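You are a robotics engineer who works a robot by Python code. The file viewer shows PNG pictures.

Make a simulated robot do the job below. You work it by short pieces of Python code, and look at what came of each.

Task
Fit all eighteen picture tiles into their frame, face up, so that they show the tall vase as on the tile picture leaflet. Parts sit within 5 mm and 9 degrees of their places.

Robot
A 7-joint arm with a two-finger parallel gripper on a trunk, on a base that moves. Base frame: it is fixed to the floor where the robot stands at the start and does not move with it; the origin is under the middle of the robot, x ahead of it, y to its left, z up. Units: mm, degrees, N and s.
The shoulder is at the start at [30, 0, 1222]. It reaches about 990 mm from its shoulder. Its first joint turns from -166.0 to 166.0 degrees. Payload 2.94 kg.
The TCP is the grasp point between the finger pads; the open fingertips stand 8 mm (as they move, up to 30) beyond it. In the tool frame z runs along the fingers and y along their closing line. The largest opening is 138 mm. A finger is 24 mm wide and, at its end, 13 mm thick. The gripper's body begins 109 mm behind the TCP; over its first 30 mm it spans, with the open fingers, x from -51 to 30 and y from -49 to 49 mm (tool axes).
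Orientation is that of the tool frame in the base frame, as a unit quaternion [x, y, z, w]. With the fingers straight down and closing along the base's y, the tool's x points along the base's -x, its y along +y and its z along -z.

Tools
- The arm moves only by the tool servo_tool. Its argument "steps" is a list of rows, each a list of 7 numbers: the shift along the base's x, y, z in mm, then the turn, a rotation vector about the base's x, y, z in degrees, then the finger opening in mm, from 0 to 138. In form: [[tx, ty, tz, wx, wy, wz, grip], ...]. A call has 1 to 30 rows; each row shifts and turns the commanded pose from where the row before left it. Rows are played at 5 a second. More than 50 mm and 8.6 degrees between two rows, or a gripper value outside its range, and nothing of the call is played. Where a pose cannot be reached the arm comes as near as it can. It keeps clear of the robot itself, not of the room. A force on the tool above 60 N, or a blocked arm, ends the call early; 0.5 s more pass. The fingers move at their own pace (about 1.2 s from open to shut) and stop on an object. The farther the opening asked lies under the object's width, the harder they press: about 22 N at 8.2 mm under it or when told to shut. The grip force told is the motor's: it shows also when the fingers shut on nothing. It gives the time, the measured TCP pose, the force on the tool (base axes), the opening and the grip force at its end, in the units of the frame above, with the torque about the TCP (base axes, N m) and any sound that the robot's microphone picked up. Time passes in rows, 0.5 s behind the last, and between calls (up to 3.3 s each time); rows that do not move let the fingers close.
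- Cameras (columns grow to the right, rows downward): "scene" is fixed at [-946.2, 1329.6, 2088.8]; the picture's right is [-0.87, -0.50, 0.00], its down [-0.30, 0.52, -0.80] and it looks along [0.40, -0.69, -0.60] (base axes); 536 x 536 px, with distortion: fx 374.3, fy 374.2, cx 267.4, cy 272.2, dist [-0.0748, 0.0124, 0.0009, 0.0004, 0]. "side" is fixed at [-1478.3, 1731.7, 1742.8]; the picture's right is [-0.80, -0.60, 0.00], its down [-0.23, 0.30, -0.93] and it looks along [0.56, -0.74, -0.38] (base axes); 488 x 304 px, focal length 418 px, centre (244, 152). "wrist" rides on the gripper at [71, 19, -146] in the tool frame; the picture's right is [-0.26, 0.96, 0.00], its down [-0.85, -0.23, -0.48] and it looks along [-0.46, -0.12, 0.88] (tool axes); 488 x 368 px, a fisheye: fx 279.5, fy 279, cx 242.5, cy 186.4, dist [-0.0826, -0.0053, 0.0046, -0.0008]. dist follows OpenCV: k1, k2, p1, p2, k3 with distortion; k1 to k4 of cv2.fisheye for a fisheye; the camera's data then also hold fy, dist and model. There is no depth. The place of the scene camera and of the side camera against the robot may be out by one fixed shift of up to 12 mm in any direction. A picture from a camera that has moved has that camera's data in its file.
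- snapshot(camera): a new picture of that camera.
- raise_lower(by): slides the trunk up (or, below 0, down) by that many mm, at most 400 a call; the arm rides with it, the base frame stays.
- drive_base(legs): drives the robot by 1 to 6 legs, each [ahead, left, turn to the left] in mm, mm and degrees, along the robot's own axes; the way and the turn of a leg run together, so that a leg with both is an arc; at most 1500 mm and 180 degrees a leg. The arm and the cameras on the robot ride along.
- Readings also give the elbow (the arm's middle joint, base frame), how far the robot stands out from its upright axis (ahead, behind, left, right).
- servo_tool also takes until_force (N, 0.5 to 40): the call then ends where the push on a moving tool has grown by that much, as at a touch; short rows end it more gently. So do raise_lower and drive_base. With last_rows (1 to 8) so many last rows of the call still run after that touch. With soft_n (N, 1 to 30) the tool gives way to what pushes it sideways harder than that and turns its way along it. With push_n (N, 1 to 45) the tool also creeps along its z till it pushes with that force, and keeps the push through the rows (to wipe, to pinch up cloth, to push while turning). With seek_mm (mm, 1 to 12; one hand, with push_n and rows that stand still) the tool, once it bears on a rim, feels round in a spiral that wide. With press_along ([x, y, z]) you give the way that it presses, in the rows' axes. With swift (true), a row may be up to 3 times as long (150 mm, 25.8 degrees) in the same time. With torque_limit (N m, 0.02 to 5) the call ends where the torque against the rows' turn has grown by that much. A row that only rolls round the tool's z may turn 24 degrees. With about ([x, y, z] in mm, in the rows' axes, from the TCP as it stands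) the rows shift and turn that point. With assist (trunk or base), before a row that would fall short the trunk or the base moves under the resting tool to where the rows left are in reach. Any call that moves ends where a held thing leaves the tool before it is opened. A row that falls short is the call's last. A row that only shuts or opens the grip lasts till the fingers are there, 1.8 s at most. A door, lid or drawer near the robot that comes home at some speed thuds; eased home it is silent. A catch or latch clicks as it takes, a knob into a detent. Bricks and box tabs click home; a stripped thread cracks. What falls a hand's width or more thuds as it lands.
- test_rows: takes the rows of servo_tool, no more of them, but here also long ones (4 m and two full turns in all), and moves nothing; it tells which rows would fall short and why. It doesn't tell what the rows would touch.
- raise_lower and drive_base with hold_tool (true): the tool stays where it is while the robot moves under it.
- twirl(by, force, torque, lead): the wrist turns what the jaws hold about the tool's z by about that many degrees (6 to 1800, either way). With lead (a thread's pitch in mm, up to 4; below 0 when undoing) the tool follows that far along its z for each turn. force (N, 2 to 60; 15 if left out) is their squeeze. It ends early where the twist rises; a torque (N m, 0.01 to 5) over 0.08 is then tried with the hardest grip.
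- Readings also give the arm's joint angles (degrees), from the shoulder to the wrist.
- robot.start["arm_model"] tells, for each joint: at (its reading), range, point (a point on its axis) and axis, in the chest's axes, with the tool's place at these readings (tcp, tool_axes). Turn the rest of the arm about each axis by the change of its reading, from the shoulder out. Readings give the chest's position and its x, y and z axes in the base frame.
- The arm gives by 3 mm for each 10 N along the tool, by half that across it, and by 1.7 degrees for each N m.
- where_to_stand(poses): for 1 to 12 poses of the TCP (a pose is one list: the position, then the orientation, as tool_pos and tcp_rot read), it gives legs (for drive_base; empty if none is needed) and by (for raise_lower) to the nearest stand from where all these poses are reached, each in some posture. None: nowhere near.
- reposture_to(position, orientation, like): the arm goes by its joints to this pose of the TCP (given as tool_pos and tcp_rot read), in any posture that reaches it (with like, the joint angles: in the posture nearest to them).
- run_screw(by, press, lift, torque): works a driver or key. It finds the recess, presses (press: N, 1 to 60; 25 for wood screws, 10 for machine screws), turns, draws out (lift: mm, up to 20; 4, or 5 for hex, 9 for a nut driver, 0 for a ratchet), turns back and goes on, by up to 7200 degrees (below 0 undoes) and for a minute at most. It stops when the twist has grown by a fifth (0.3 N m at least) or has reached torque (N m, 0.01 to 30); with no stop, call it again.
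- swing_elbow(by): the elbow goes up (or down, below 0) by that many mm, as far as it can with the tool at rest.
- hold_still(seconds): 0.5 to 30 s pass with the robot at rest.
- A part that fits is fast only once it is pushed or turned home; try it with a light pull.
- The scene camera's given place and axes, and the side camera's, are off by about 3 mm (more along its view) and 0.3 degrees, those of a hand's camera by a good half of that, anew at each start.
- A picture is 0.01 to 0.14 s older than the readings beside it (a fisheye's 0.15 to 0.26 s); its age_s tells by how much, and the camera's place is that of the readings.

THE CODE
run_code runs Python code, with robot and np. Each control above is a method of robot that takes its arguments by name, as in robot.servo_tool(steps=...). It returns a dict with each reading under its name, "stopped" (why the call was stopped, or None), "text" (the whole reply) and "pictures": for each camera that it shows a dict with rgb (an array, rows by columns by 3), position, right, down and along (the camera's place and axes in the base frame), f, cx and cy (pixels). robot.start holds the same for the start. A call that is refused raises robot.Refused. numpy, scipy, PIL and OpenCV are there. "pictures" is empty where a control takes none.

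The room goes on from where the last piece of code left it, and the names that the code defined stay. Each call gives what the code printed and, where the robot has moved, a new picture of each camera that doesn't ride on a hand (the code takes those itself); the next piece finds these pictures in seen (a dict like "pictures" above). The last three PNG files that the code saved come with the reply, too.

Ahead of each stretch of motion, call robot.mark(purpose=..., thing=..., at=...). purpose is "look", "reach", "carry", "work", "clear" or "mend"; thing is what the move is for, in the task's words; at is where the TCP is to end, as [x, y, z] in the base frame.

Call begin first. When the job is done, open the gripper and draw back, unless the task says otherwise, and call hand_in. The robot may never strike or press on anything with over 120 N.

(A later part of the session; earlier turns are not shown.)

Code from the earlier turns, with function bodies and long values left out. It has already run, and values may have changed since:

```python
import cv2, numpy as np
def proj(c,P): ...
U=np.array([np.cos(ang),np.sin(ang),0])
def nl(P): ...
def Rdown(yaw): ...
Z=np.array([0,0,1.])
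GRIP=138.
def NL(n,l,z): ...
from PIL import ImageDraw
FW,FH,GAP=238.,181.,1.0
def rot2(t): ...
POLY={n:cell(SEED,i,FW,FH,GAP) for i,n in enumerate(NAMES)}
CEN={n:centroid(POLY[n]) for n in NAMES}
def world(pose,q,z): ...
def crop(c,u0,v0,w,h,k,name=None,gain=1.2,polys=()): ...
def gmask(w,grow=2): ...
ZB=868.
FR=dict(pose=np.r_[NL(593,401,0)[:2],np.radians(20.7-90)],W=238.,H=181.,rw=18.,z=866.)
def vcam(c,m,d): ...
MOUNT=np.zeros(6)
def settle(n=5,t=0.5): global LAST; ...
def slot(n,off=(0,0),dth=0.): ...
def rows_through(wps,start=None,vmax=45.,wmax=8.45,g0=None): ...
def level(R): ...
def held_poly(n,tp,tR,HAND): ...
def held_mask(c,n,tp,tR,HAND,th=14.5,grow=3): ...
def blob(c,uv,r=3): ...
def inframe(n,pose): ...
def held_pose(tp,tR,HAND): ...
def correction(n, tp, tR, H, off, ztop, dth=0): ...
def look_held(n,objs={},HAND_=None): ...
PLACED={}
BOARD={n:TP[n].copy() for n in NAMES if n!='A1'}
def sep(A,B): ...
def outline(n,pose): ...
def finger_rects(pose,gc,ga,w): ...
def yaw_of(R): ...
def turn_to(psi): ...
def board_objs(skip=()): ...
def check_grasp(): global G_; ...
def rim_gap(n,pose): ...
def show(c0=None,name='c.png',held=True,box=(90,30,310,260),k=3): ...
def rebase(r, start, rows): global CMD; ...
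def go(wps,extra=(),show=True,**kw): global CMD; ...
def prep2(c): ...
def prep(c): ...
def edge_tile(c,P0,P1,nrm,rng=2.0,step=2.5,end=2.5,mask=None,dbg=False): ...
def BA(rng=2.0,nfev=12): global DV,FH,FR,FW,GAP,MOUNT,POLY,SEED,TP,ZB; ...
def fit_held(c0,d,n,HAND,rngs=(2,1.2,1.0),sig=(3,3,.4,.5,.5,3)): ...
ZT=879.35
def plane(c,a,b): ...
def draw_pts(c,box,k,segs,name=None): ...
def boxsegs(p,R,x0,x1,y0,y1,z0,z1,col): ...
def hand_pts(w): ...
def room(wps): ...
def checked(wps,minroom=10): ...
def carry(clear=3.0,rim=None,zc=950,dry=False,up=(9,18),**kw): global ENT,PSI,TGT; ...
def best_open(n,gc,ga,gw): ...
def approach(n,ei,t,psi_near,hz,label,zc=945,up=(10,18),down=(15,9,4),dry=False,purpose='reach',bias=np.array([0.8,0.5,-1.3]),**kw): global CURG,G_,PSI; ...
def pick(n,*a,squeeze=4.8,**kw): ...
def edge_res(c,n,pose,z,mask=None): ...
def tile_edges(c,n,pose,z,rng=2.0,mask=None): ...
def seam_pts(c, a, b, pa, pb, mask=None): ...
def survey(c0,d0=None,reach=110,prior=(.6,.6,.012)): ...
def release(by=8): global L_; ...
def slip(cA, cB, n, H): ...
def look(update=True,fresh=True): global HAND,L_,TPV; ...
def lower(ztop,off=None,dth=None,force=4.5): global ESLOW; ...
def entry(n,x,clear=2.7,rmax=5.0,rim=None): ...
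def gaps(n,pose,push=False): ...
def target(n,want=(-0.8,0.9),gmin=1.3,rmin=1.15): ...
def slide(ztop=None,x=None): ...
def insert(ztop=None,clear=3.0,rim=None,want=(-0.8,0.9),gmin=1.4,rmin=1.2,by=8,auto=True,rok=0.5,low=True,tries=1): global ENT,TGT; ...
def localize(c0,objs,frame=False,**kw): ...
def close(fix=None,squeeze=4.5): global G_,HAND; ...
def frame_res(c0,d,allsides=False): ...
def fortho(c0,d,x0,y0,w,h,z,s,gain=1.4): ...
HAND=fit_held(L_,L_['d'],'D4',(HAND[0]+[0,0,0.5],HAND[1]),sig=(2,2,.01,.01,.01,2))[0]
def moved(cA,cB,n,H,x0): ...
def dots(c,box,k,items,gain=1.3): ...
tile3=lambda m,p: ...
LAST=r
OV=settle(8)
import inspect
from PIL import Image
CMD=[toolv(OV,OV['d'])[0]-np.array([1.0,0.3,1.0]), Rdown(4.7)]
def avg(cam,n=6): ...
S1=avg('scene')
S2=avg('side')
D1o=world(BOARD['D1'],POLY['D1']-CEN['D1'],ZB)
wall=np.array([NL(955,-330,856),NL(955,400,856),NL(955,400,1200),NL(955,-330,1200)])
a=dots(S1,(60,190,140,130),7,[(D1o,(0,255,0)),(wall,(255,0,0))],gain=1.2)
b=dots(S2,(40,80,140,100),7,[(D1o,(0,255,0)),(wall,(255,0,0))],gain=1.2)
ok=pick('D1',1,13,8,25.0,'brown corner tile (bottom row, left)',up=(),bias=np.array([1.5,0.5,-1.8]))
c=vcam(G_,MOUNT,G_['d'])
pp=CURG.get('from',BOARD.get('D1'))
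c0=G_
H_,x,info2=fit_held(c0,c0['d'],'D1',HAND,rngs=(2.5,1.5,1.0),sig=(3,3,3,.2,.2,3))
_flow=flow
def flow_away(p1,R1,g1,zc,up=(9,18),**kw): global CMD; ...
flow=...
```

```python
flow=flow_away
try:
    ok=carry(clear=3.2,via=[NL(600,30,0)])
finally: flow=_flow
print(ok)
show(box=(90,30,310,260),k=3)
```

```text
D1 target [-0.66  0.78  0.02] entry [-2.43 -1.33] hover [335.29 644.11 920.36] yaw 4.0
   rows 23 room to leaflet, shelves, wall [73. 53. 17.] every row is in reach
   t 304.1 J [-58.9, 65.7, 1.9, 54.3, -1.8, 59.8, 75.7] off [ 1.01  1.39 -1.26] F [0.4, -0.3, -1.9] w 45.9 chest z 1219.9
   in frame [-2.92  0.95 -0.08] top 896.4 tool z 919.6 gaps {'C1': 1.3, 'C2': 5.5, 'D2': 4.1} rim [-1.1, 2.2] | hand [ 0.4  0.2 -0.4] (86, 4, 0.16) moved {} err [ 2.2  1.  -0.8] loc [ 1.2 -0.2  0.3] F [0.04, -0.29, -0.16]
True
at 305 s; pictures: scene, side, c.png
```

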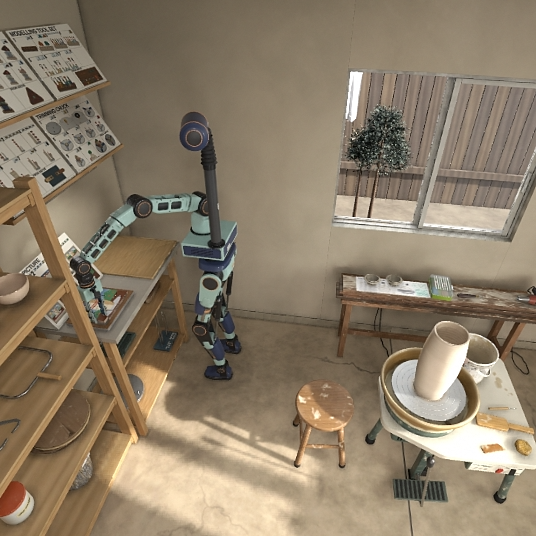

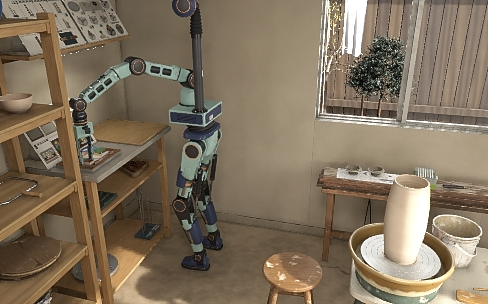

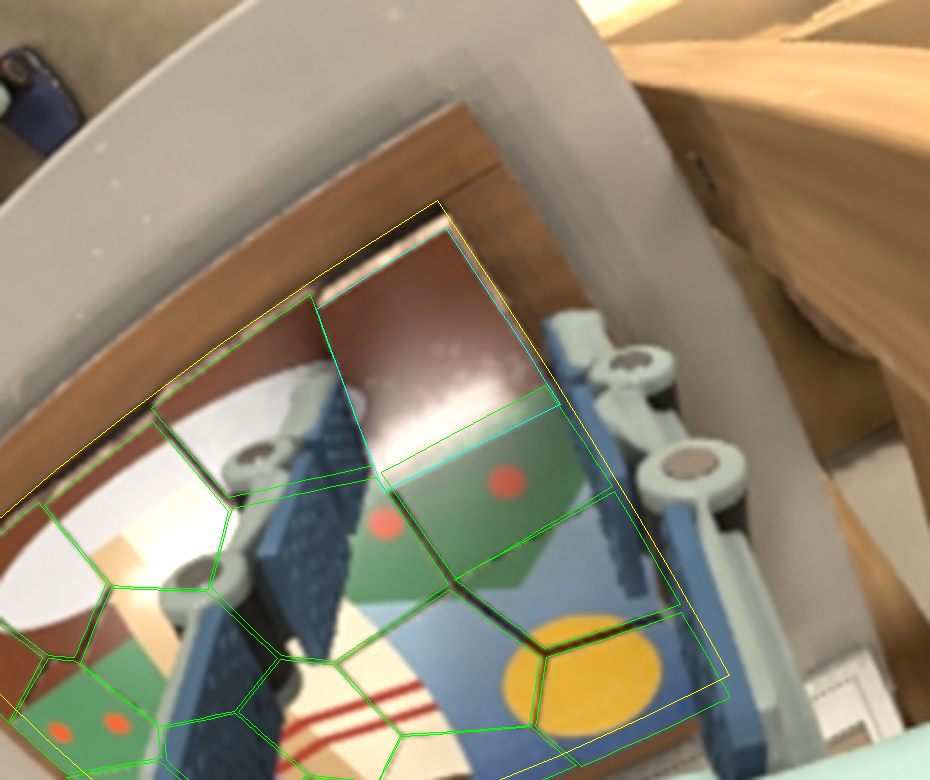

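```python
print({m:inframe(m,PLACED[m]).round(1) for m in ['C1','C2','D2','D3','B1']})
PUSH={'D2':(0.5,1.0),'C1':(-0.5,1.6)}
ESLOW=np.array([1.2,0.3])
print(target('D1',(1.3,2.2),1.0,1.2))
insert(clear=3.2,want=(1.3,2.2),gmin=1.0,rok=2.0,auto=False)
show(box=(150,70,180,170),k=5)
```

```text
{'C1': array([-0.7,  0.9,  1.5]), 'C2': array([-0.4,  1.6,  0.2]), 'D2': array([-0.6,  0.1,  0.3]), 'D3': array([-0.1,  3.4,  0.1]), 'B1': array([-0.7, -0.2, -0.6])}
[1.3 2.2 0. ]
target [1.3 2.2 0. ] entry [-2.53 -1.01] top 888.5
   in frame [-1.78 -1.09  0.06] top 888.4 tool z 911.6 gaps {'C1': 3.4, 'C2': 6.2, 'D2': 2.5} rim [0.0, 0.2] | hand [ 0.2  0.1 -0.2] (85, 4, 0.16) moved {} err [ 2.  -0.  -0.8] loc [ 1.4 -0.1  0.3] F [-0.07, 0.14, -0.83]
   in frame [ 1.06  3.42 -0.03] top 888.6 tool z 911.8 gaps {'C1': -1.2, 'C2': 1.7, 'D2': 1.1} rim [2.9, 4.7] | hand [0.1 0.  0.1] (80, 4, 0.13) moved {} err [ 2.5  0.4 -0.7] loc [ 1.2  0.3 -0.2] F [-0.33, -0.08, -0.26]
NOT LET GO [-0.24  1.22 -0.03]
at 308 s; pictures: scene, side, c.png
```

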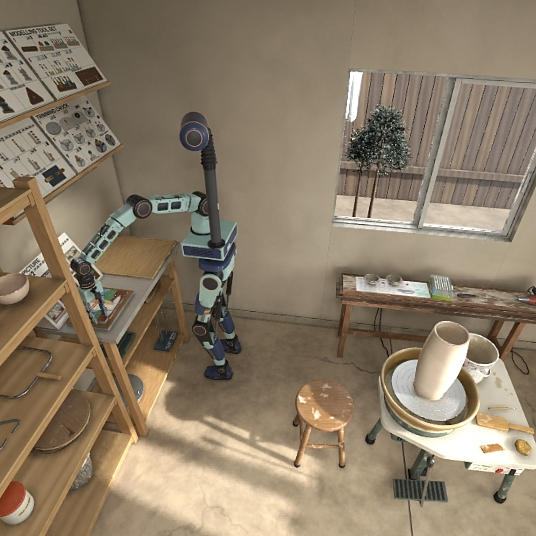

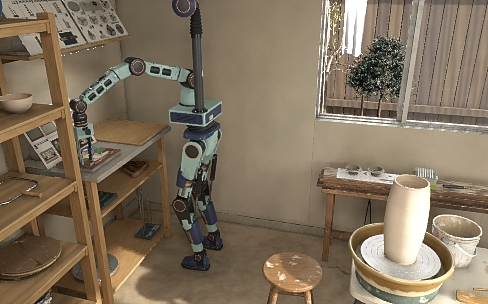

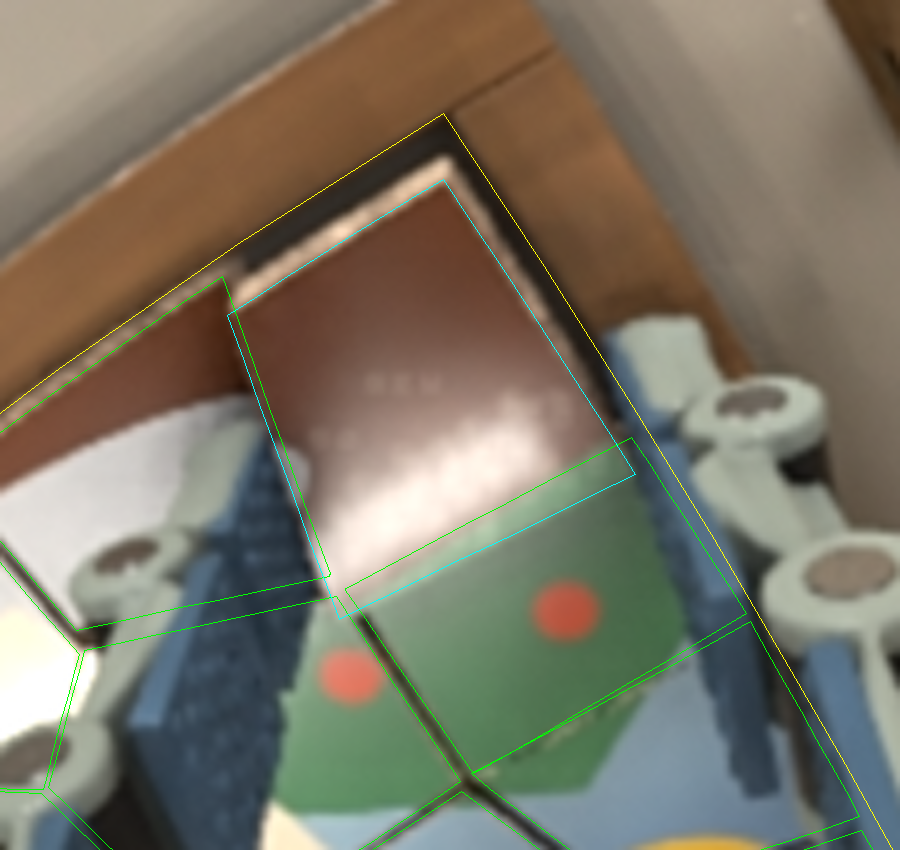

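```python
print({m:inframe(m,PLACED[m]).round(1) for m in ['C1','C2','D2','D3','B1','A1']})
print(fit_held(L_,L_['d'],'D1',HAND,rngs=(3,2,1.2),sig=(3,3,3,.2,.2,3))[1:])
crop(L_,190,130,130,120,8,'c.png',gain=1.3)
```

```text
{'C1': array([-0.7,  1. ,  1.5]), 'C2': array([-0.4,  1.7,  0.2]), 'D2': array([-0.7, -0. ,  0. ]), 'D3': array([-0.1,  3.4,  0.2]), 'B1': array([-0.7,  0. , -0.6]), 'A1': array([0.4, 1.2, 0.1])}
(array([-0.15, -0.06,  0.73,  0.04,  0.01,  0.01]), (86, 4, 0.13))
at 308 s; pictures: c.png
```

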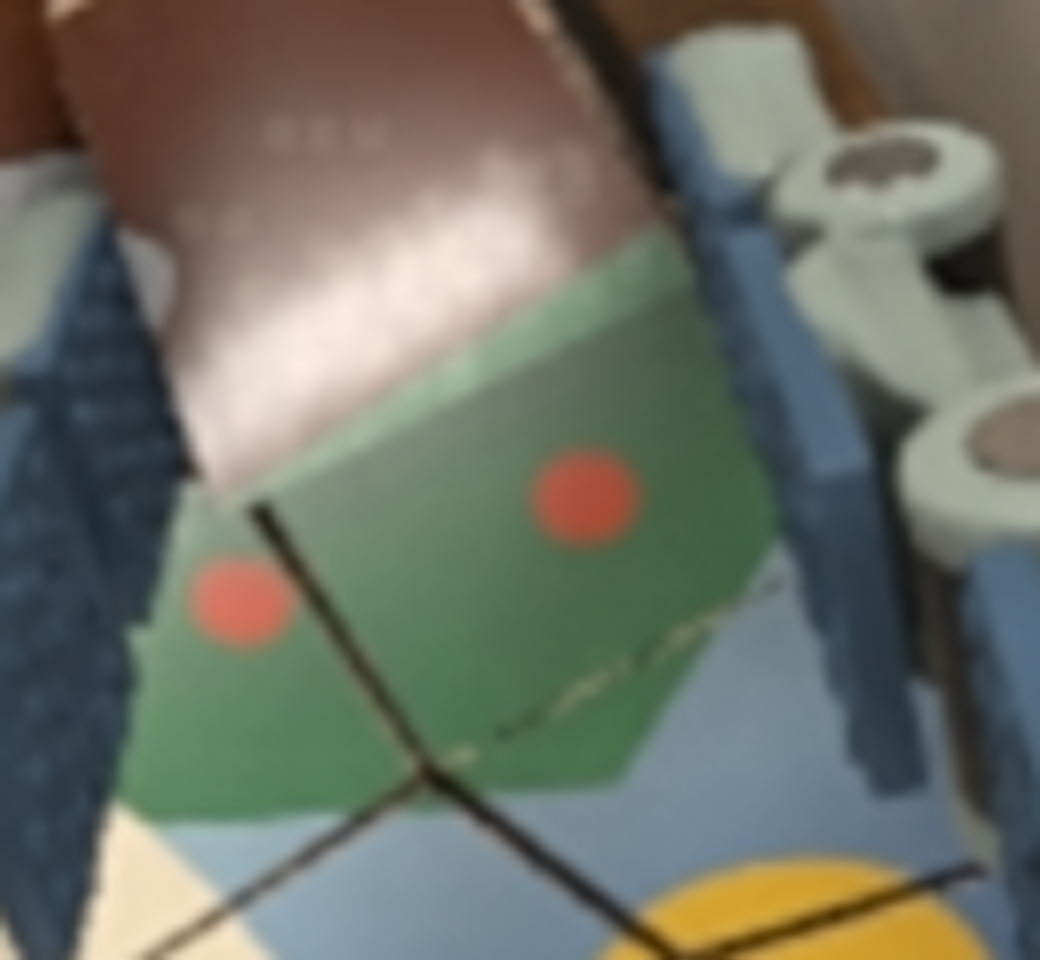

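```python
def redspots(c0,d):
    x0,y0,w,h,s=-FW/2-10,10,90,FH/2+20,8
    im=fortho(c0,d,x0,y0,w,h,ZT,s,1.2).astype(np.float32)
    red=(im[...,0]-im[...,1])
    m=((red>35)&(im[...,0]>140)).astype(np.uint8)
    n,lab,st,cen=cv2.connectedComponentsWithStats(m)
    out=[(round(x0+c[0]/s,2),round(y0-c[1]/s,2),round(a[4]/s/s)) for c,a in zip(cen[1:],st[1:]) if 30<a[4]/s/s<150]
    return im,out
a,oa=redspots(OV,OV['d']); b,ob=redspots(L_,L_['d']); print(oa); print(ob)
Image.fromarray(np.concatenate([a,b],1).astype(np.uint8)).save('c.png')
for sg in [(2,2,2,5,5,2),(2,2,.3,5,5,2)]:
    print(fit_held(L_,L_['d'],'D1',HAND,rngs=(3,2,1.2),sig=sg)[1:])
```

```text
[(np.float64(-94.0), np.float64(-20.47), 77), (np.float64(-60.78), np.float64(-26.87), 80), (np.float64(-120.11), np.float64(-74.66), 50), (np.float64(-98.87), np.float64(-97.16), 114)]
[(np.float64(-93.99), np.float64(-19.32), 48), (np.float64(-61.1), np.float64(-26.79), 69)]
(array([-0.11, -0.01,  0.55,  1.97,  0.18,  0.28]), (86, 4, 0.09))
(array([0.04, 0.05, 0.04, 1.86, 0.7 , 0.28]), (86, 4, 0.1))
at 308 s; pictures: c.png
```

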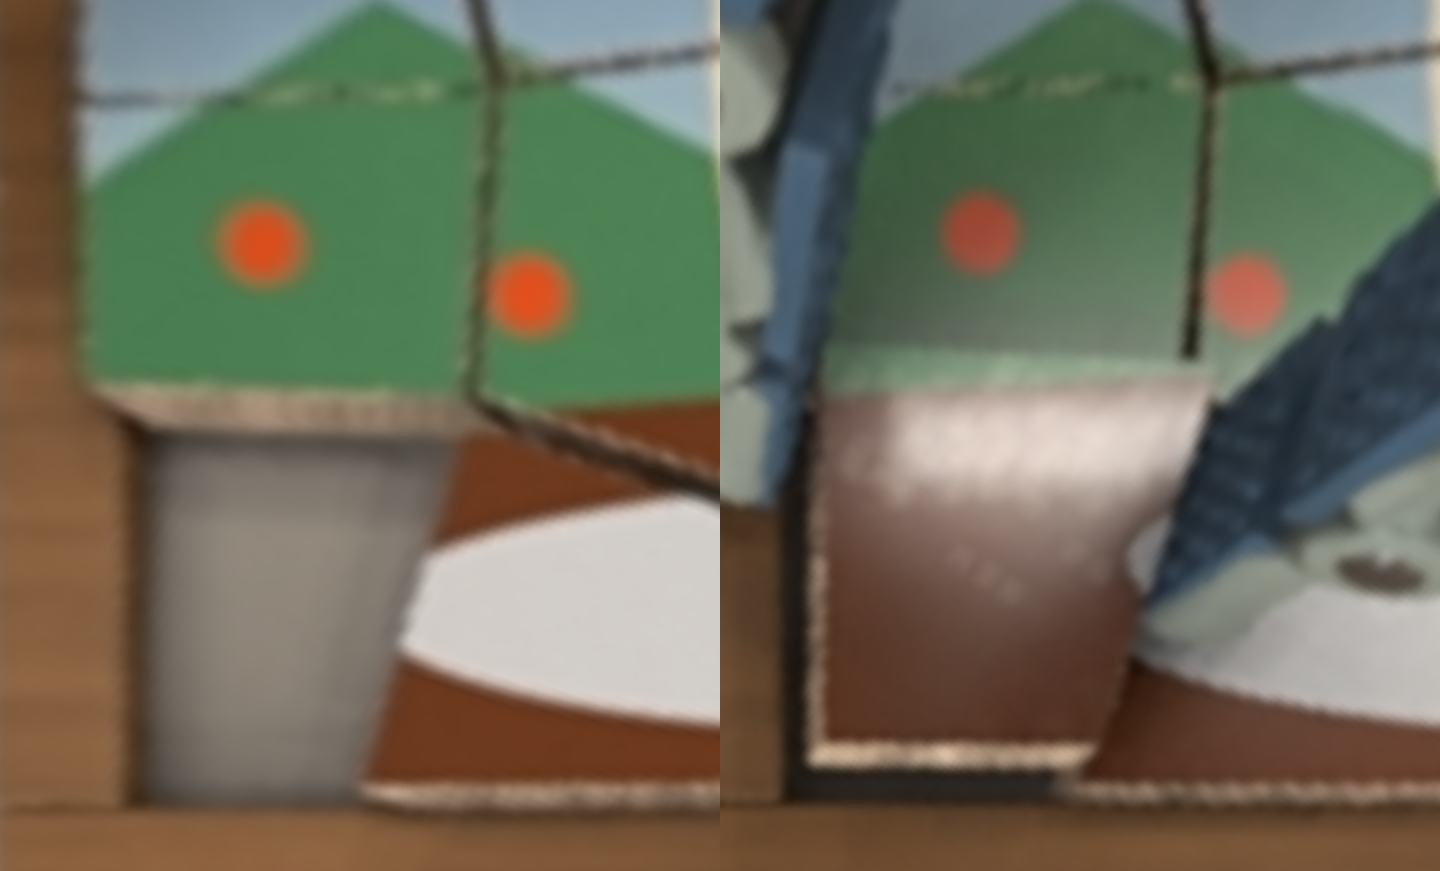

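```python
ey=np.r_[rot2(FR['pose'][2])[:,1],0]
p=PLACED['C1'].copy(); p[:2]+=1.1*ey[:2]; PLACED['C1']=p
p1=CMD[0]-1.4*ey+np.array([0,0,-0.3])
robot.mark(purpose='carry',thing=CURG['label'],at=[float(v) for v in p1])
go([(p1,CMD[1],GRIP,1.8)],show=False); look()
hp,hz=held_pose(*TPV,HAND); e=inframe('D1',hp); rg=rim_gap('D1',hp)
if e[1]<3.0 and rg.min()>2.0 and np.abs(LAST['mean force']).max()<3:
    release(8); show(held=False,box=(150,70,180,170),k=5)
else:
    print('not let go'); show(box=(150,70,180,170),k=5)
PUSH={}
```

```text
in frame [ 1.32  1.45 -0.04] top 888.4 tool z 911.6 gaps {'C1': 2.0, 'C2': 2.9, 'D2': 0.3} rim [3.1, 2.8] | hand [0.1 0.  0.2] (81, 4, 0.14) moved {} err [ 2.  -0.  -0.6] loc [ 1.1 -0.5  0.4] F [0.09, 0.0, -0.74]
D1 let go from [ 1.32  1.45 -0.04] drop 9.0 -> in frame [ 0.88  2.84 -0.71] free z 881.6 (28, 0.1, 2) gaps {'C1': 0.6, 'C2': 2.0, 'D2': 1.8} rim [2.4, 4.0] neighbours moved {'D2': [0.7, -0.1, -0.2]} F [0.2, -0.47, -0.27]
at 310 s; pictures: scene, side, c.png
```

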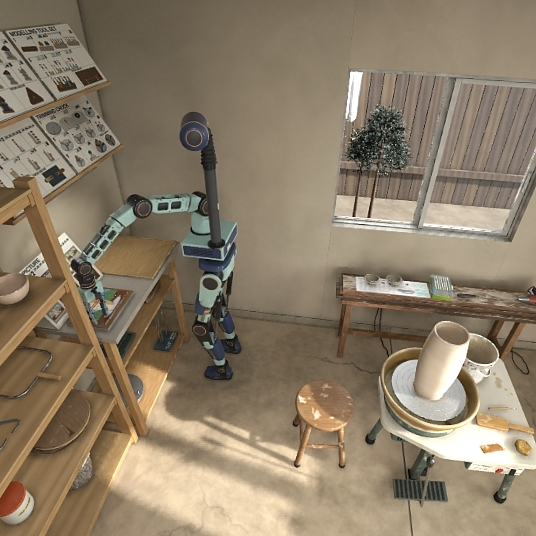

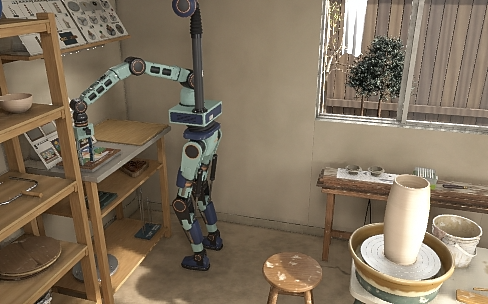

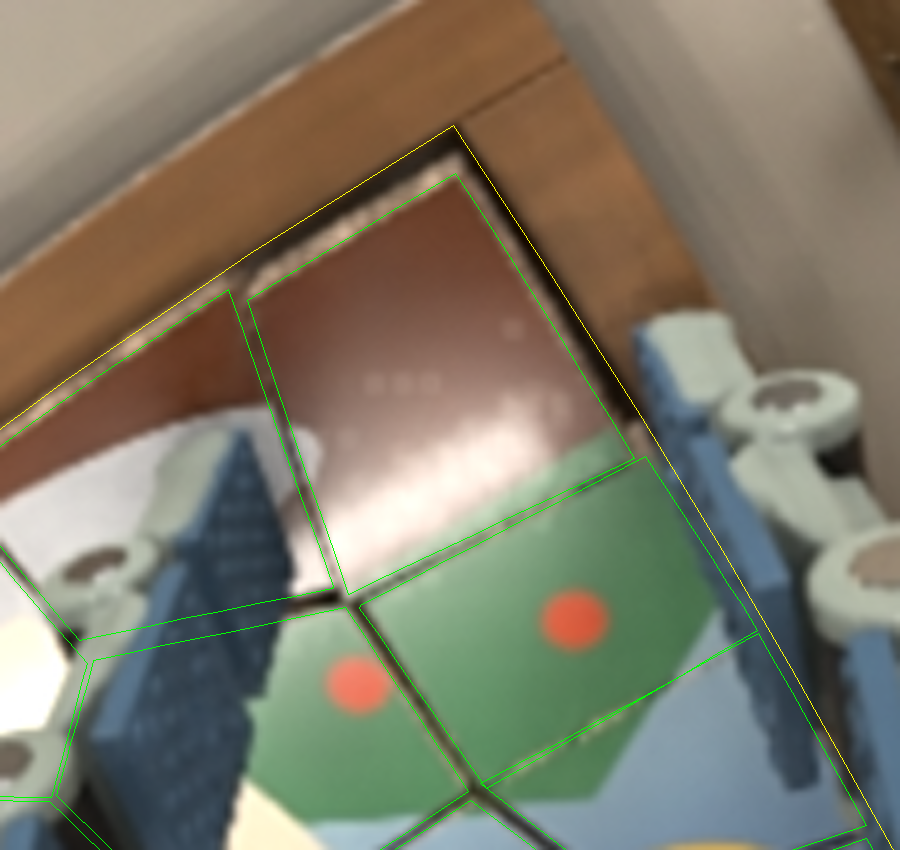

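```python
a=crop(L_,150,70,180,170,5,gain=1.25); a.save('a.png')
print(nl(CMD[0]), nl(np.r_[FR['pose'][:2],0]), np.degrees(FR['pose'][2]), FR['W'],FR['H'])
# candidate rest poses: what the hand camera would see
def cam_at(p,R):
    c=dict(L_); 
    return c
```

```text
[532.23 491.94] [587.85 398.22] -69.01709653721775 235.28901331728076 178.76148855973065
at 310 s; pictures: a.png
```

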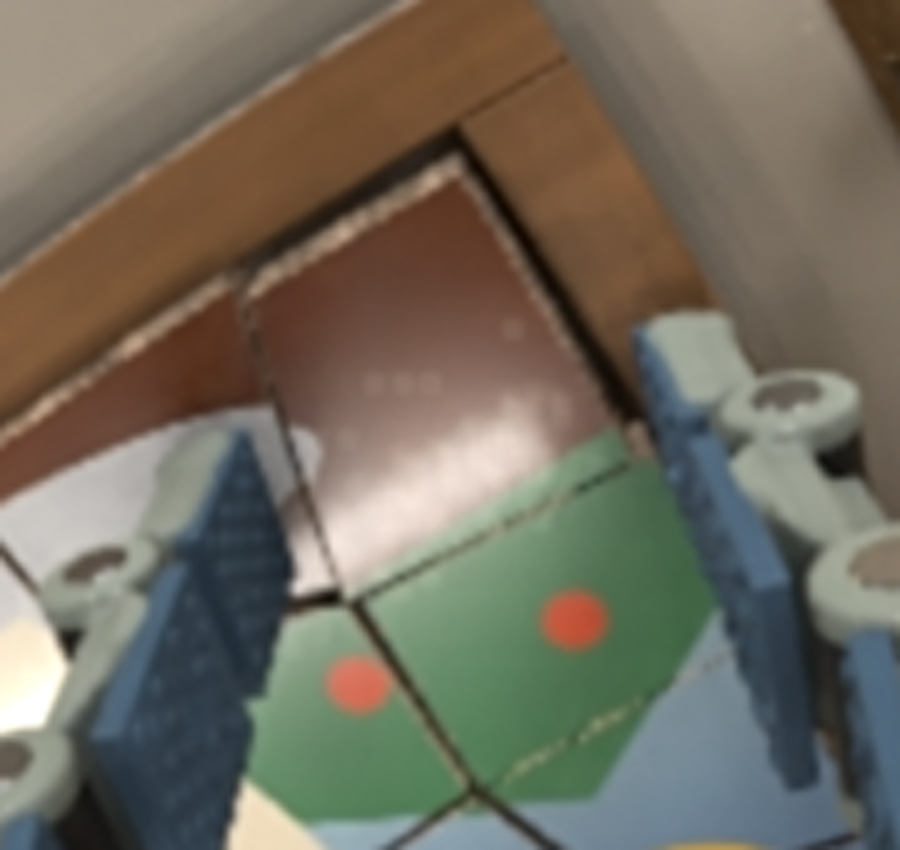

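```python
import linecache,re
found=[]
for k,v in list(linecache.cache.items()):
    if len(v)==4:
        src=''.join(v[2])
        for m in re.finditer(r'^def cam_at\(c,.*?(?=^\S)',src+'\nX',flags=re.S|re.M):
            found.append((k,m.group(0)))
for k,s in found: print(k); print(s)
```

```text
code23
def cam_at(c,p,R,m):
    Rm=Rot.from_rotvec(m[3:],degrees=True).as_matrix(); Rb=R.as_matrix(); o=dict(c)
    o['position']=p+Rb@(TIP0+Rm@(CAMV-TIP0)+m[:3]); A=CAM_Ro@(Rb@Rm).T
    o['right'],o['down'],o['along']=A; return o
at 310 s; pictures: none, as the robot has not moved
```

```python
exec(found[-1][1],globals())
def view_score(p,yaw,w):
    c=cam_at(L_,p,Rdown(yaw),MOUNT); m=gmask(w,2); hid={}
    for n,q in PLACED.items():
        Q=world(q,POLY[n]-CEN[n],ZT); Q=np.concatenate([np.linspace(Q[i],Q[(i+1)%len(Q)],6) for i in range(len(Q))])
        uv=proj(c,Q).round().astype(int); ins=(uv[:,0]>=0)&(uv[:,0]<488)&(uv[:,1]>=0)&(uv[:,1]<368)
        h=np.ones(len(uv),bool); h[ins]=m[uv[ins,1],uv[ins,0]]>0; hid[n]=h.mean()
    return hid,c
res=[]
for n_ in [500,520,540,560]:
  for l_ in [340,360,380,400,420]:
    for z_ in [990,1010,1040]:
      for w in [54,138]:
        for yaw in [4,15,25]:
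            hid,c=view_score(NL(n_,l_,z_),yaw,w)
            res.append((np.mean(list(hid.values())),max(hid.values()),n_,l_,z_,w,yaw))
res.sort()
for r in res[:25]: print(np.round(r,2))
print(nl(CMD[0]),CMD[0],GRIP)
```

```text
[   0.    0.  500.  400. 1040.  138.   25.]
[   0.    0.  500.  420. 1040.  138.   15.]
[   0.    0.  500.  420. 1040.  138.   25.]
[   0.    0.  520.  400. 1040.  138.   25.]
[   0.    0.  520.  420. 1040.  138.   15.]
[   0.    0.  520.  420. 1040.  138.   25.]
[   0.    0.  540.  400. 1040.  138.   25.]
[   0.    0.  540.  420. 1010.  138.   15.]
[   0.    0.  540.  420. 1040.  138.   15.]
[   0.    0.  540.  420. 1040.  138.   25.]
[   0.    0.  560.  400. 1040.  138.   25.]
[   0.    0.  560.  420. 1010.  138.   15.]
[   0.    0.  560.  420. 1040.  138.   15.]
[   0.    0.  560.  420. 1040.  138.   25.]
[   0.      0.04  520.    420.   1010.    138.     15.  ]
[   0.      0.08  500.    420.   1010.    138.     15.  ]
[   0.01    0.17  560.    420.   1040.    138.      4.  ]
[   0.01    0.27  560.    400.   1040.    138.      4.  ]
[   0.02    0.3   560.    380.   1040.    138.      4.  ]
[   0.02    0.17  520.    420.   1010.    138.     25.  ]
[   0.02    0.25  540.    420.   1010.    138.     25.  ]
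[   0.02    0.25  560.    420.   1010.    138.     25.  ]
[   0.02    0.27  540.    420.   1040.    138.      4.  ]
[   0.02    0.21  500.    400.   1010.    138.     25.  ]
[   0.02    0.21  540.    400.   1010.    138.     25.  ]
[532.23 491.94] [337.49 641.38 912.15] 53.81912767279252
at 310 s; pictures: none, as the robot has not moved
```

```python
LD1=L_
pe=NL(515,415,1040)
wps=flow(pe,turn_to(17),138,0,up=(12,22))
if checked(wps):
    robot.mark(purpose='clear',thing='picture tiles in their frame',at=[float(x) for x in pe])
    r=go(wps); PSI=17
    FIN=settle(10,1.0); FIN['mask']=gmask(FIN['width'],1); FIN['on_board']=[]
    print(LAST['text'])
    crop(FIN,0,0,488,368,2,'c.png',gain=1.2)
```

```text
rows 7 room to leaflet, shelves, wall [148.  30. 361.] every row is in reach
   t 311.7 J [-54.0, 41.9, 4.8, 79.4, -3.6, 58.6, 61.6] off [-0.73 -3.01  1.1 ] F [0.7, 0.5, -0.4] w 137.4 chest z 1219.9
clock: 312.7
tool_pos: [346.0, 560.1, 1040.9]
tcp_rot: [-0.145, 0.99, 0.0, -0.001]
ft_force: [-0.3, 0.4, 0.1]
mean force: [0.17, 0.11, -0.01]
ft_torque: [0.0, -0.02, 0.01]
width: 137.4
grip_force: 0.0
joint angles: [-54.0, 42.0, 4.8, 79.3, -3.5, 58.7, 61.6]
elbow: [280.1, 248.9, 1465.0]
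trunk travel left (down, up): [-441.0, 13.0]
robot x, y, heading: [175.7, -14.0, 18.9]
stands out: [398.0, 283.0, 583.0, 283.0]
chest position: [177.3, -16.3, 1219.9]
chest axes: [[0.9464, 0.3229, 0.0], [-0.3229, 0.9464, 0.0], [0.0, 0.0, 1.0]]
at 313 s; pictures: scene, side, c.png
```

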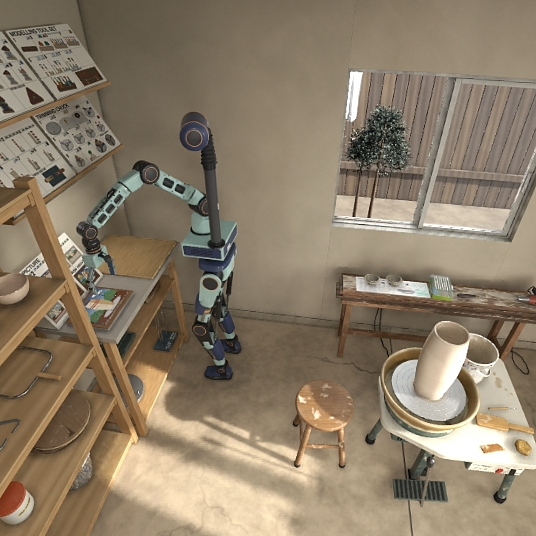

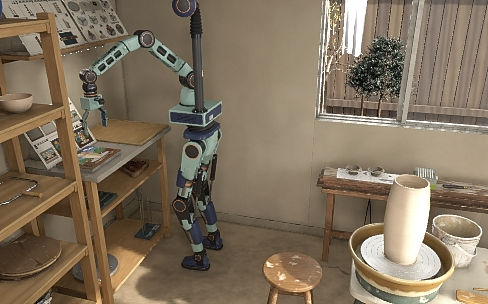

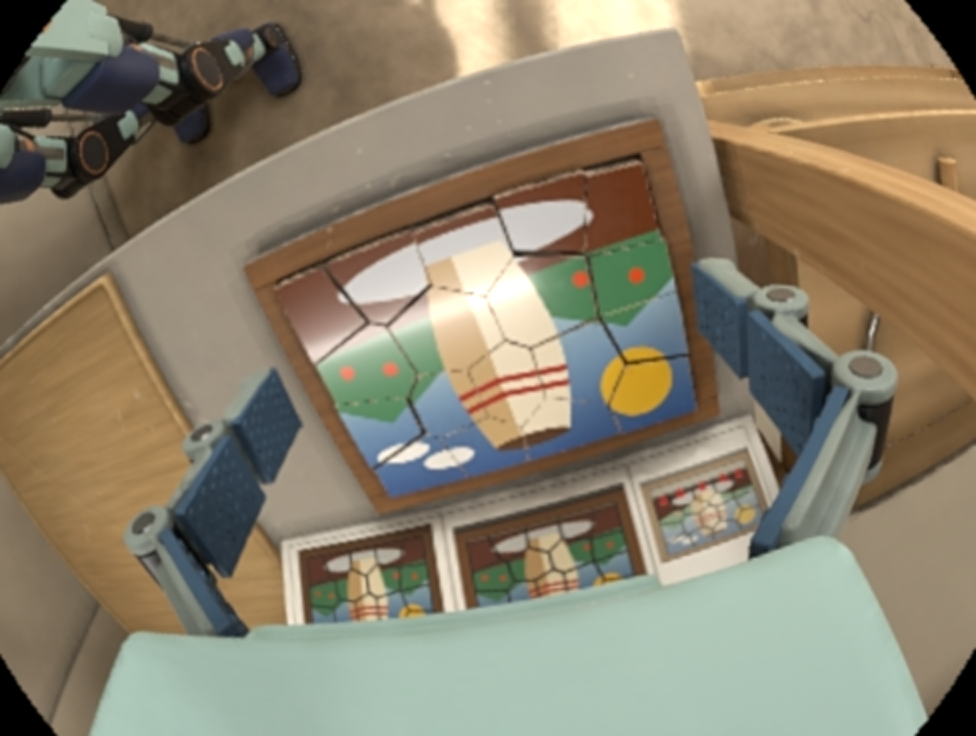

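```python
old=dict(PLACED)
d,P=survey(FIN,reach=200,prior=(1.0,1.0,.02)); FIN['d']=d; print(d)
for n in sorted(P):
    e=inframe(n,P[n]); print(n,e.round(1),'dist %.1f'%np.hypot(*e[:2]),'change',(e-inframe(n,old[n])).round(1),'rim',round(float(rim_gap(n,P[n]).min()),1))
a=fortho(FIN,d,-FW/2-25,FH/2+25,FW+50,FH+50,ZT,4,1.2)
Image.fromarray(a.astype(np.uint8)).save('a.png')
im=Image.fromarray(a.astype(np.uint8)); dr=ImageDraw.Draw(im)
for n in P:
    q=(world(slot(n,np.zeros(2),0),POLY[n]-CEN[n],ZT)[:,:2]-FR['pose'][:2])@rot2(FR['pose'][2])
    pts=[((x+FW/2+25)*4,(FH/2+25-y)*4) for x,y in q]; dr.line(pts+pts[:1],fill=(0,255,255))
im.save('b.png')
x0,y0,w,h=-FW/2-12,0,100,FH/2+15
u=fortho(FIN,d,x0,y0,w,h,ZT,7,1.3); v=fortho(LD1,LD1['d'],x0,y0,w,h,ZT,7,1.3)
Image.fromarray(np.concatenate([u,v],1).astype(np.uint8)).save('c.png')
print(vcam(FIN,MOUNT,d)['position'],vcam(LD1,MOUNT,LD1['d'])['position'])
```

```text
[ 1.78  0.87 -0.07 -0.03  0.1  -0.01]
A1 [0.1 1.6 0.1] dist 1.6 change [-0.2  0.3  0. ] rim -0.3
A2 [-0.   0.5  0.2] dist 0.5 change [-0.1  0.3  0.1] rim 0.7
A3 [-0.4  0.5 -0.1] dist 0.6 change [-0.1  0.3  0. ] rim 0.8
A4 [-1.8  0.3 -0.1] dist 1.8 change [ 0.1  0.3 -0. ] rim 1.0
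B1 [-1.   0.8 -0.8] dist 1.3 change [-0.2  0.6 -0.3] rim 0.6
B2 [ 0.7  1.5 -0.3] dist 1.7 change [ 0.4  0.1 -0.1] rim 28.2
B3 [-0.6  1.4  0.3] dist 1.5 change [-0.  -0.1 -0.1] rim 30.7
B4 [-1.4  1.5  0.5] dist 2.1 change [-0.4 -0.1 -0. ] rim 39.6
B5 [0.5 0.9 0.3] dist 1.0 change [ 0.   0.1 -0. ] rim 1.2
C1 [-0.8  2.5  0.8] dist 2.7 change [-0.1  0.2 -0.7] rim 0.8
C2 [0.1 1.9 0.1] dist 1.9 change [ 0.5  0.1 -0. ] rim 36.9
C3 [-0.8  2.6  0.6] dist 2.8 change [-0.4  0.3  0. ] rim 37.8
C4 [-1.2  1.7  0.3] dist 2.1 change [-0.   0.5  0.2] rim 2.9
D1 [ 2.   3.1 -1.3] dist 3.7 change [ 1.1  0.3 -0.6] rim 3.2
D2 [-0.4 -0.3 -0.5] dist 0.5 change [-0.3  0.  -0.1] rim 0.7
D3 [0.1 2.9 0.3] dist 2.9 change [ 0.3 -0.4  0.1] rim 4.0
D4 [-1.4  1.2  0.1] dist 1.8 change [-0.3 -0.5 -0.1] rim 2.5
D5 [0.  1.7 1.7] dist 1.7 change [-0.1 -0.5 -0. ] rim 1.1
[ 272.3   559.14 1187.43] [ 264.97  656.07 1057.82]
at 313 s; pictures: a.png, b.png, c.png
```

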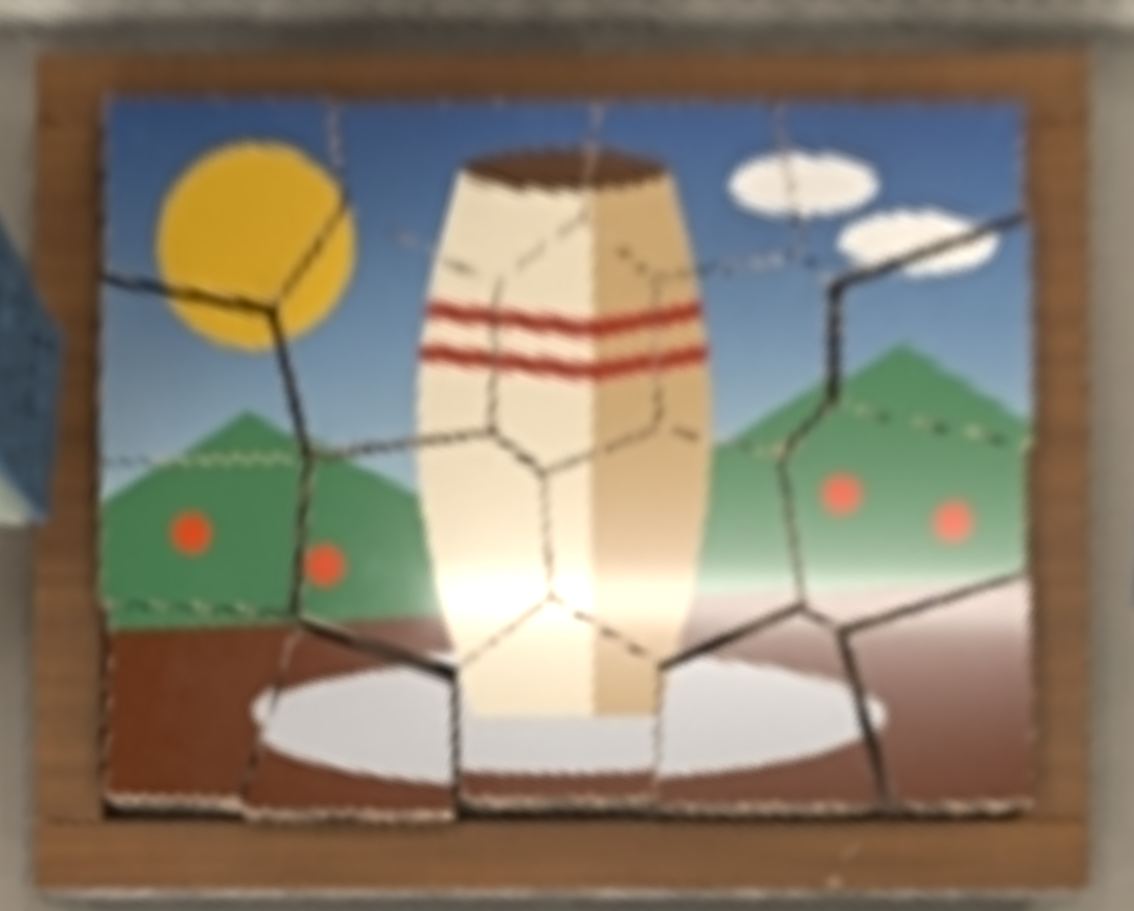

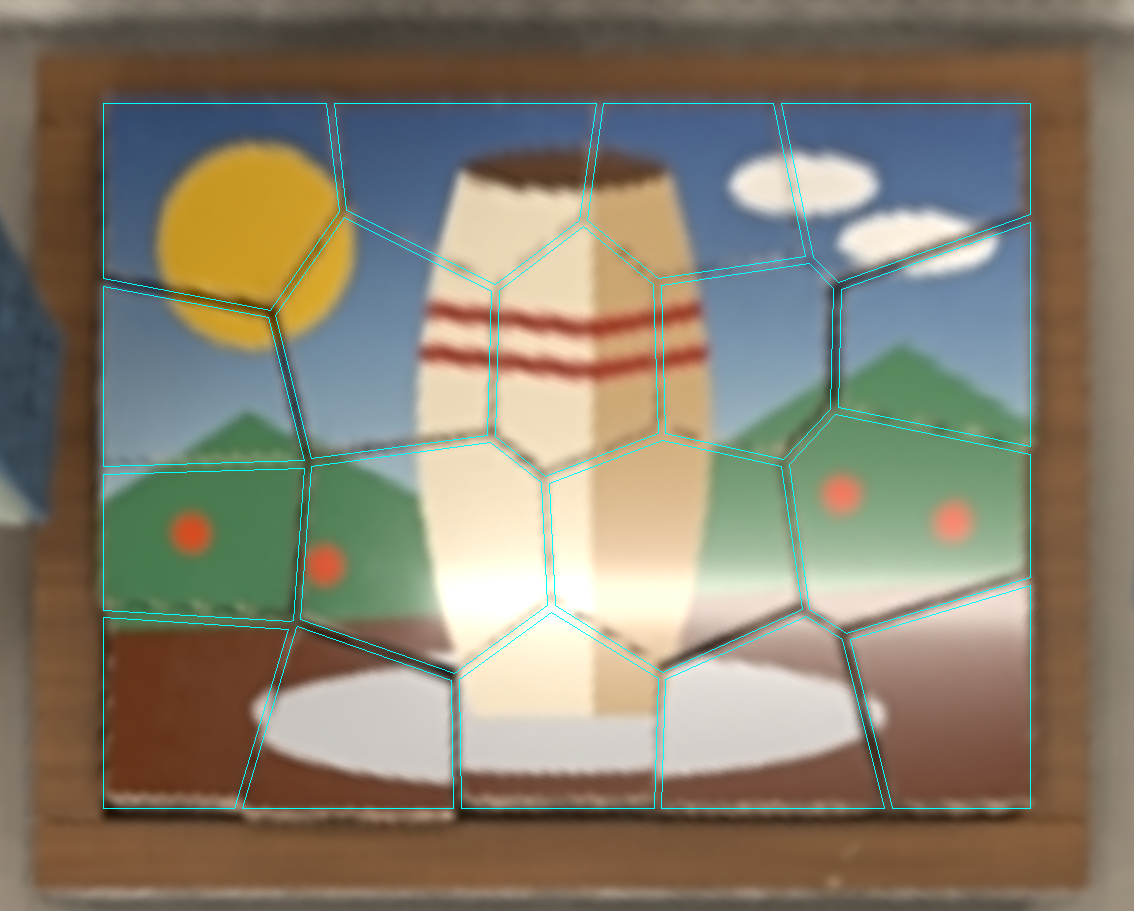

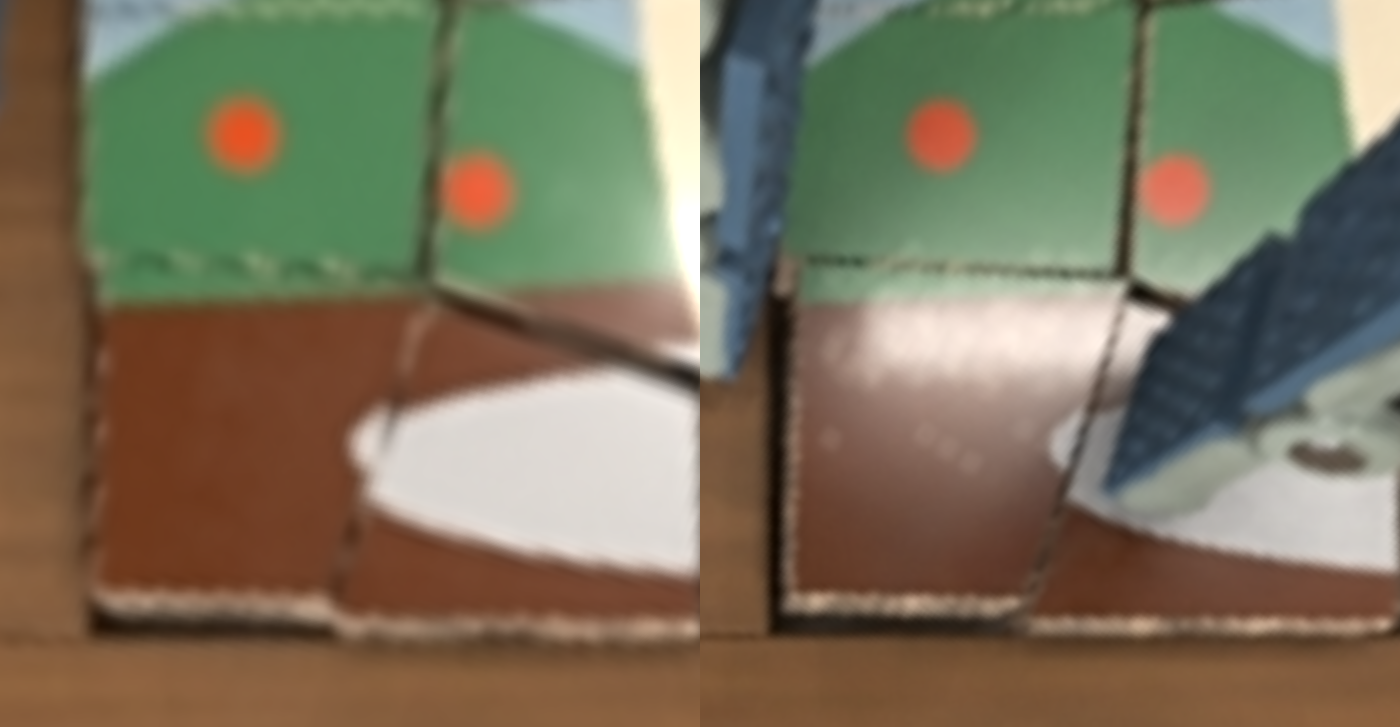

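```python
PLACED.update(P)
views={'FIN':FIN,'OV':OV,'LD1':LD1}
cams={k:vcam(v,MOUNT,v['d']) for k,v in views.items()}
print({k:c['position'].round() for k,c in cams.items()})
x0,y0,w,h,s=-FW/2-8,FH/2+8,FW+16,FH+16,4
def feat(v,z):
    im=fortho(v,v['d'],x0,y0,w,h,z,s,1.0).astype(np.float32)
    ch=im/(im.sum(2,keepdims=True)+30); ch=cv2.GaussianBlur(ch,(0,0),3)
    return np.concatenate([cv2.Sobel(ch,cv2.CV_32F,1,0),cv2.Sobel(ch,cv2.CV_32F,0,1)],2)
def vis(v):
    u=dict(v); u['rgb']=np.repeat(((gmask(v['width'],3)==0)*255).astype(np.float32)[...,None],3,2)
    return fortho(u,v['d'],x0,y0,w,h,ZT,s,1.0)[...,0]>250
zs=np.arange(-5,5.1,0.5)
for a_,b_ in [('FIN','OV'),('FIN','LD1'),('OV','LD1')]:
    ok=vis(views[a_])&vis(views[b_]); F=[(feat(views[a_],ZT+z),feat(views[b_],ZT+z)) for z in zs]; out={}
    for n in sorted(P):
        q=(world(P[n],POLY[n]-CEN[n],ZT)[:,:2]-FR['pose'][:2])@rot2(FR['pose'][2])
        m=np.zeros(ok.shape,np.uint8); cv2.fillPoly(m,[np.c_[(q[:,0]-x0)*s,(y0-q[:,1])*s].round().astype(np.int32)],1)
        m=(cv2.erode(m,np.ones((15,15),np.uint8))>0)&ok
        if m.sum()<3000: continue
        sc=[(A_[m]*B_[m]).sum()/np.sqrt((A_[m]**2).sum()*(B_[m]**2).sum()) for A_,B_ in F]
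        if max(sc)>0.85: out[n]=(float(zs[int(np.argmax(sc))]),round(float(max(sc)),2))
    print(a_,b_,out)
ims=[fortho(v,v['d'],-FW/2-12,FH/2+14,110,85,ZT,5,1.3) for v in views.values()]
Image.fromarray(np.concatenate(ims,1).astype(np.uint8)).save('c.png')
S1=avg('scene'); S2=avg('side')
crop(S1,20,215,170,135,6,'a.png',gain=1.15); crop(S2,10,90,170,110,6,'b.png',gain=1.15)
```

```text
{'FIN': array([ 272.,  559., 1187.]), 'OV': array([ 319.,  477., 1095.]), 'LD1': array([ 265.,  656., 1058.])}
FIN OV {'A1': (0.5, 0.98), 'A2': (0.5, 0.98), 'B1': (-0.5, 0.96), 'B2': (0.5, 0.97), 'B3': (2.0, 0.98), 'B5': (4.0, 0.93), 'C1': (-0.5, 0.92), 'C2': (0.5, 0.91), 'C4': (-0.5, 0.95), 'D2': (0.5, 0.91), 'D3': (2.5, 0.92), 'D4': (3.0, 0.93)}
FIN LD1 {'A2': (-0.5, 0.97), 'B1': (0.5, 0.96), 'B2': (-0.5, 0.97), 'B3': (0.0, 0.98), 'C1': (-1.0, 0.96), 'C2': (-0.5, 0.95), 'D2': (4.5, 0.89), 'D3': (-1.0, 0.93), 'D4': (-2.0, 0.91)}
OV LD1 {'A2': (0.0, 0.97), 'B1': (-0.5, 0.89), 'B2': (-1.0, 0.97), 'B3': (-0.5, 0.99), 'C1': (-0.5, 0.86), 'C2': (-0.5, 0.97), 'D3': (0.5, 0.97), 'D4': (0.0, 0.95)}
at 313 s; pictures: c.png, a.png, b.png
```

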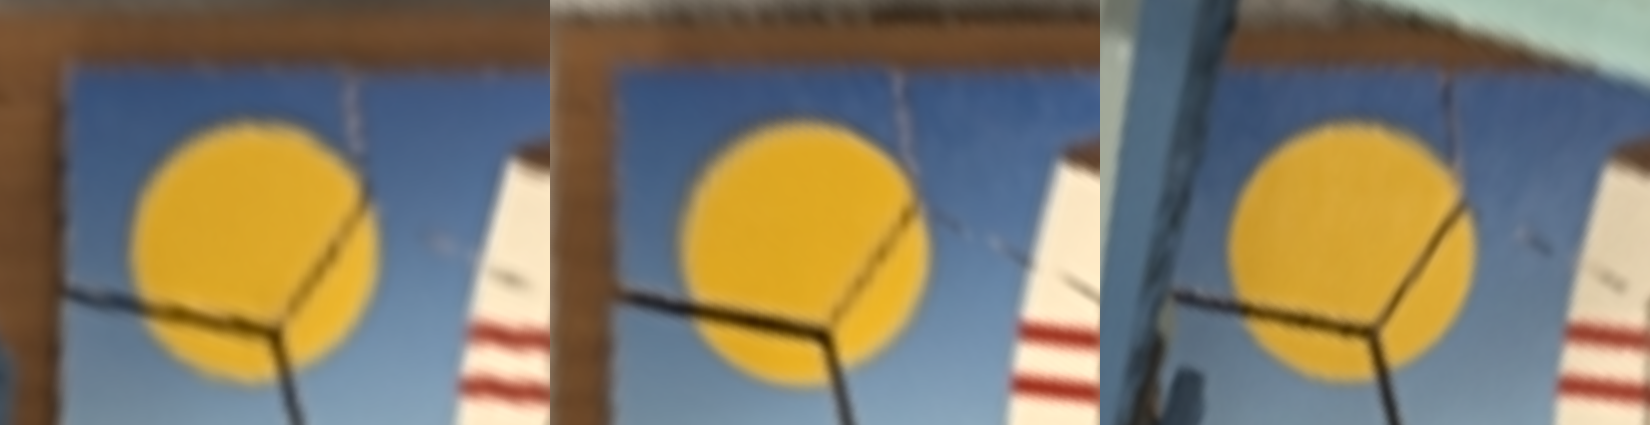

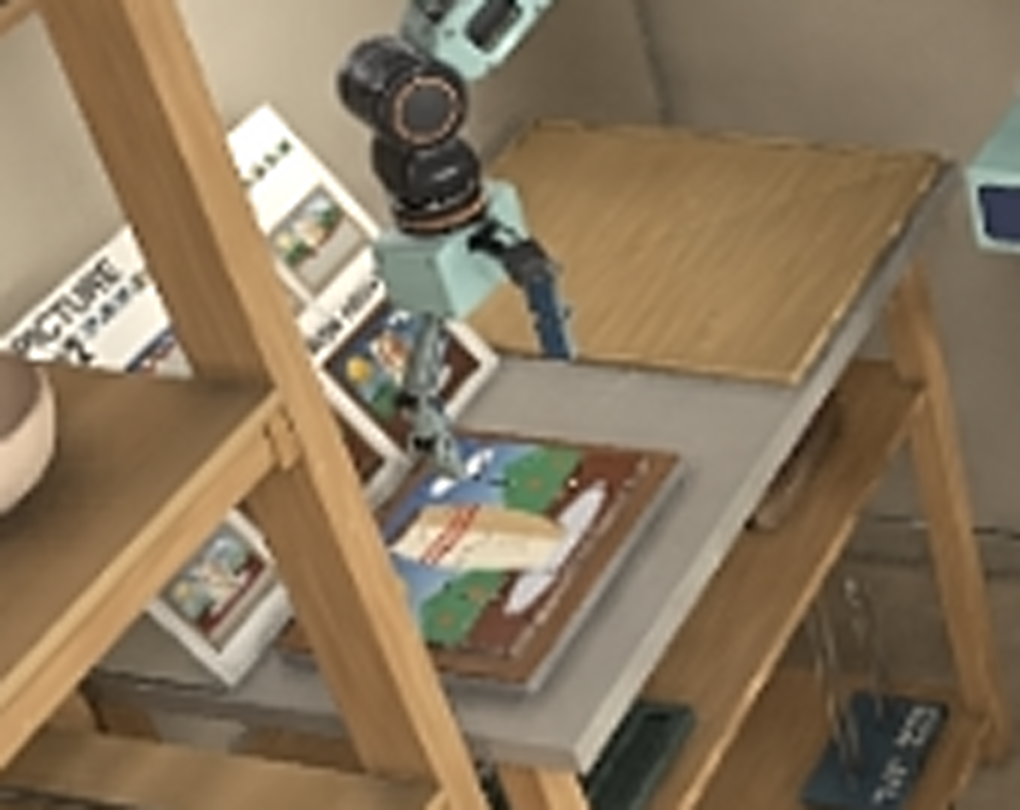

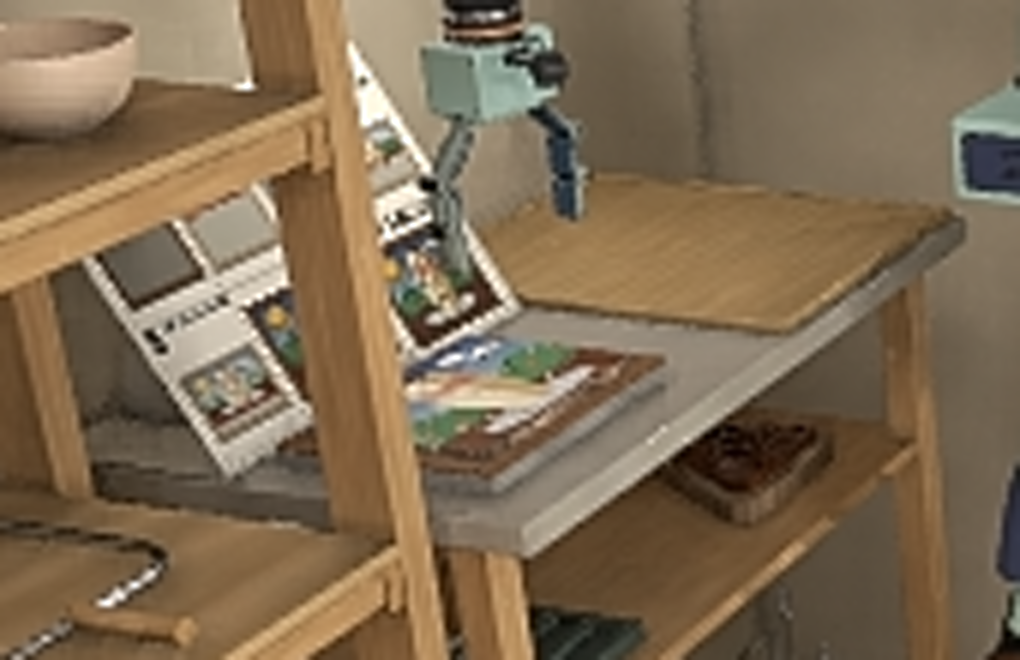

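Request:
hand_in()

```text
Handed in.
```

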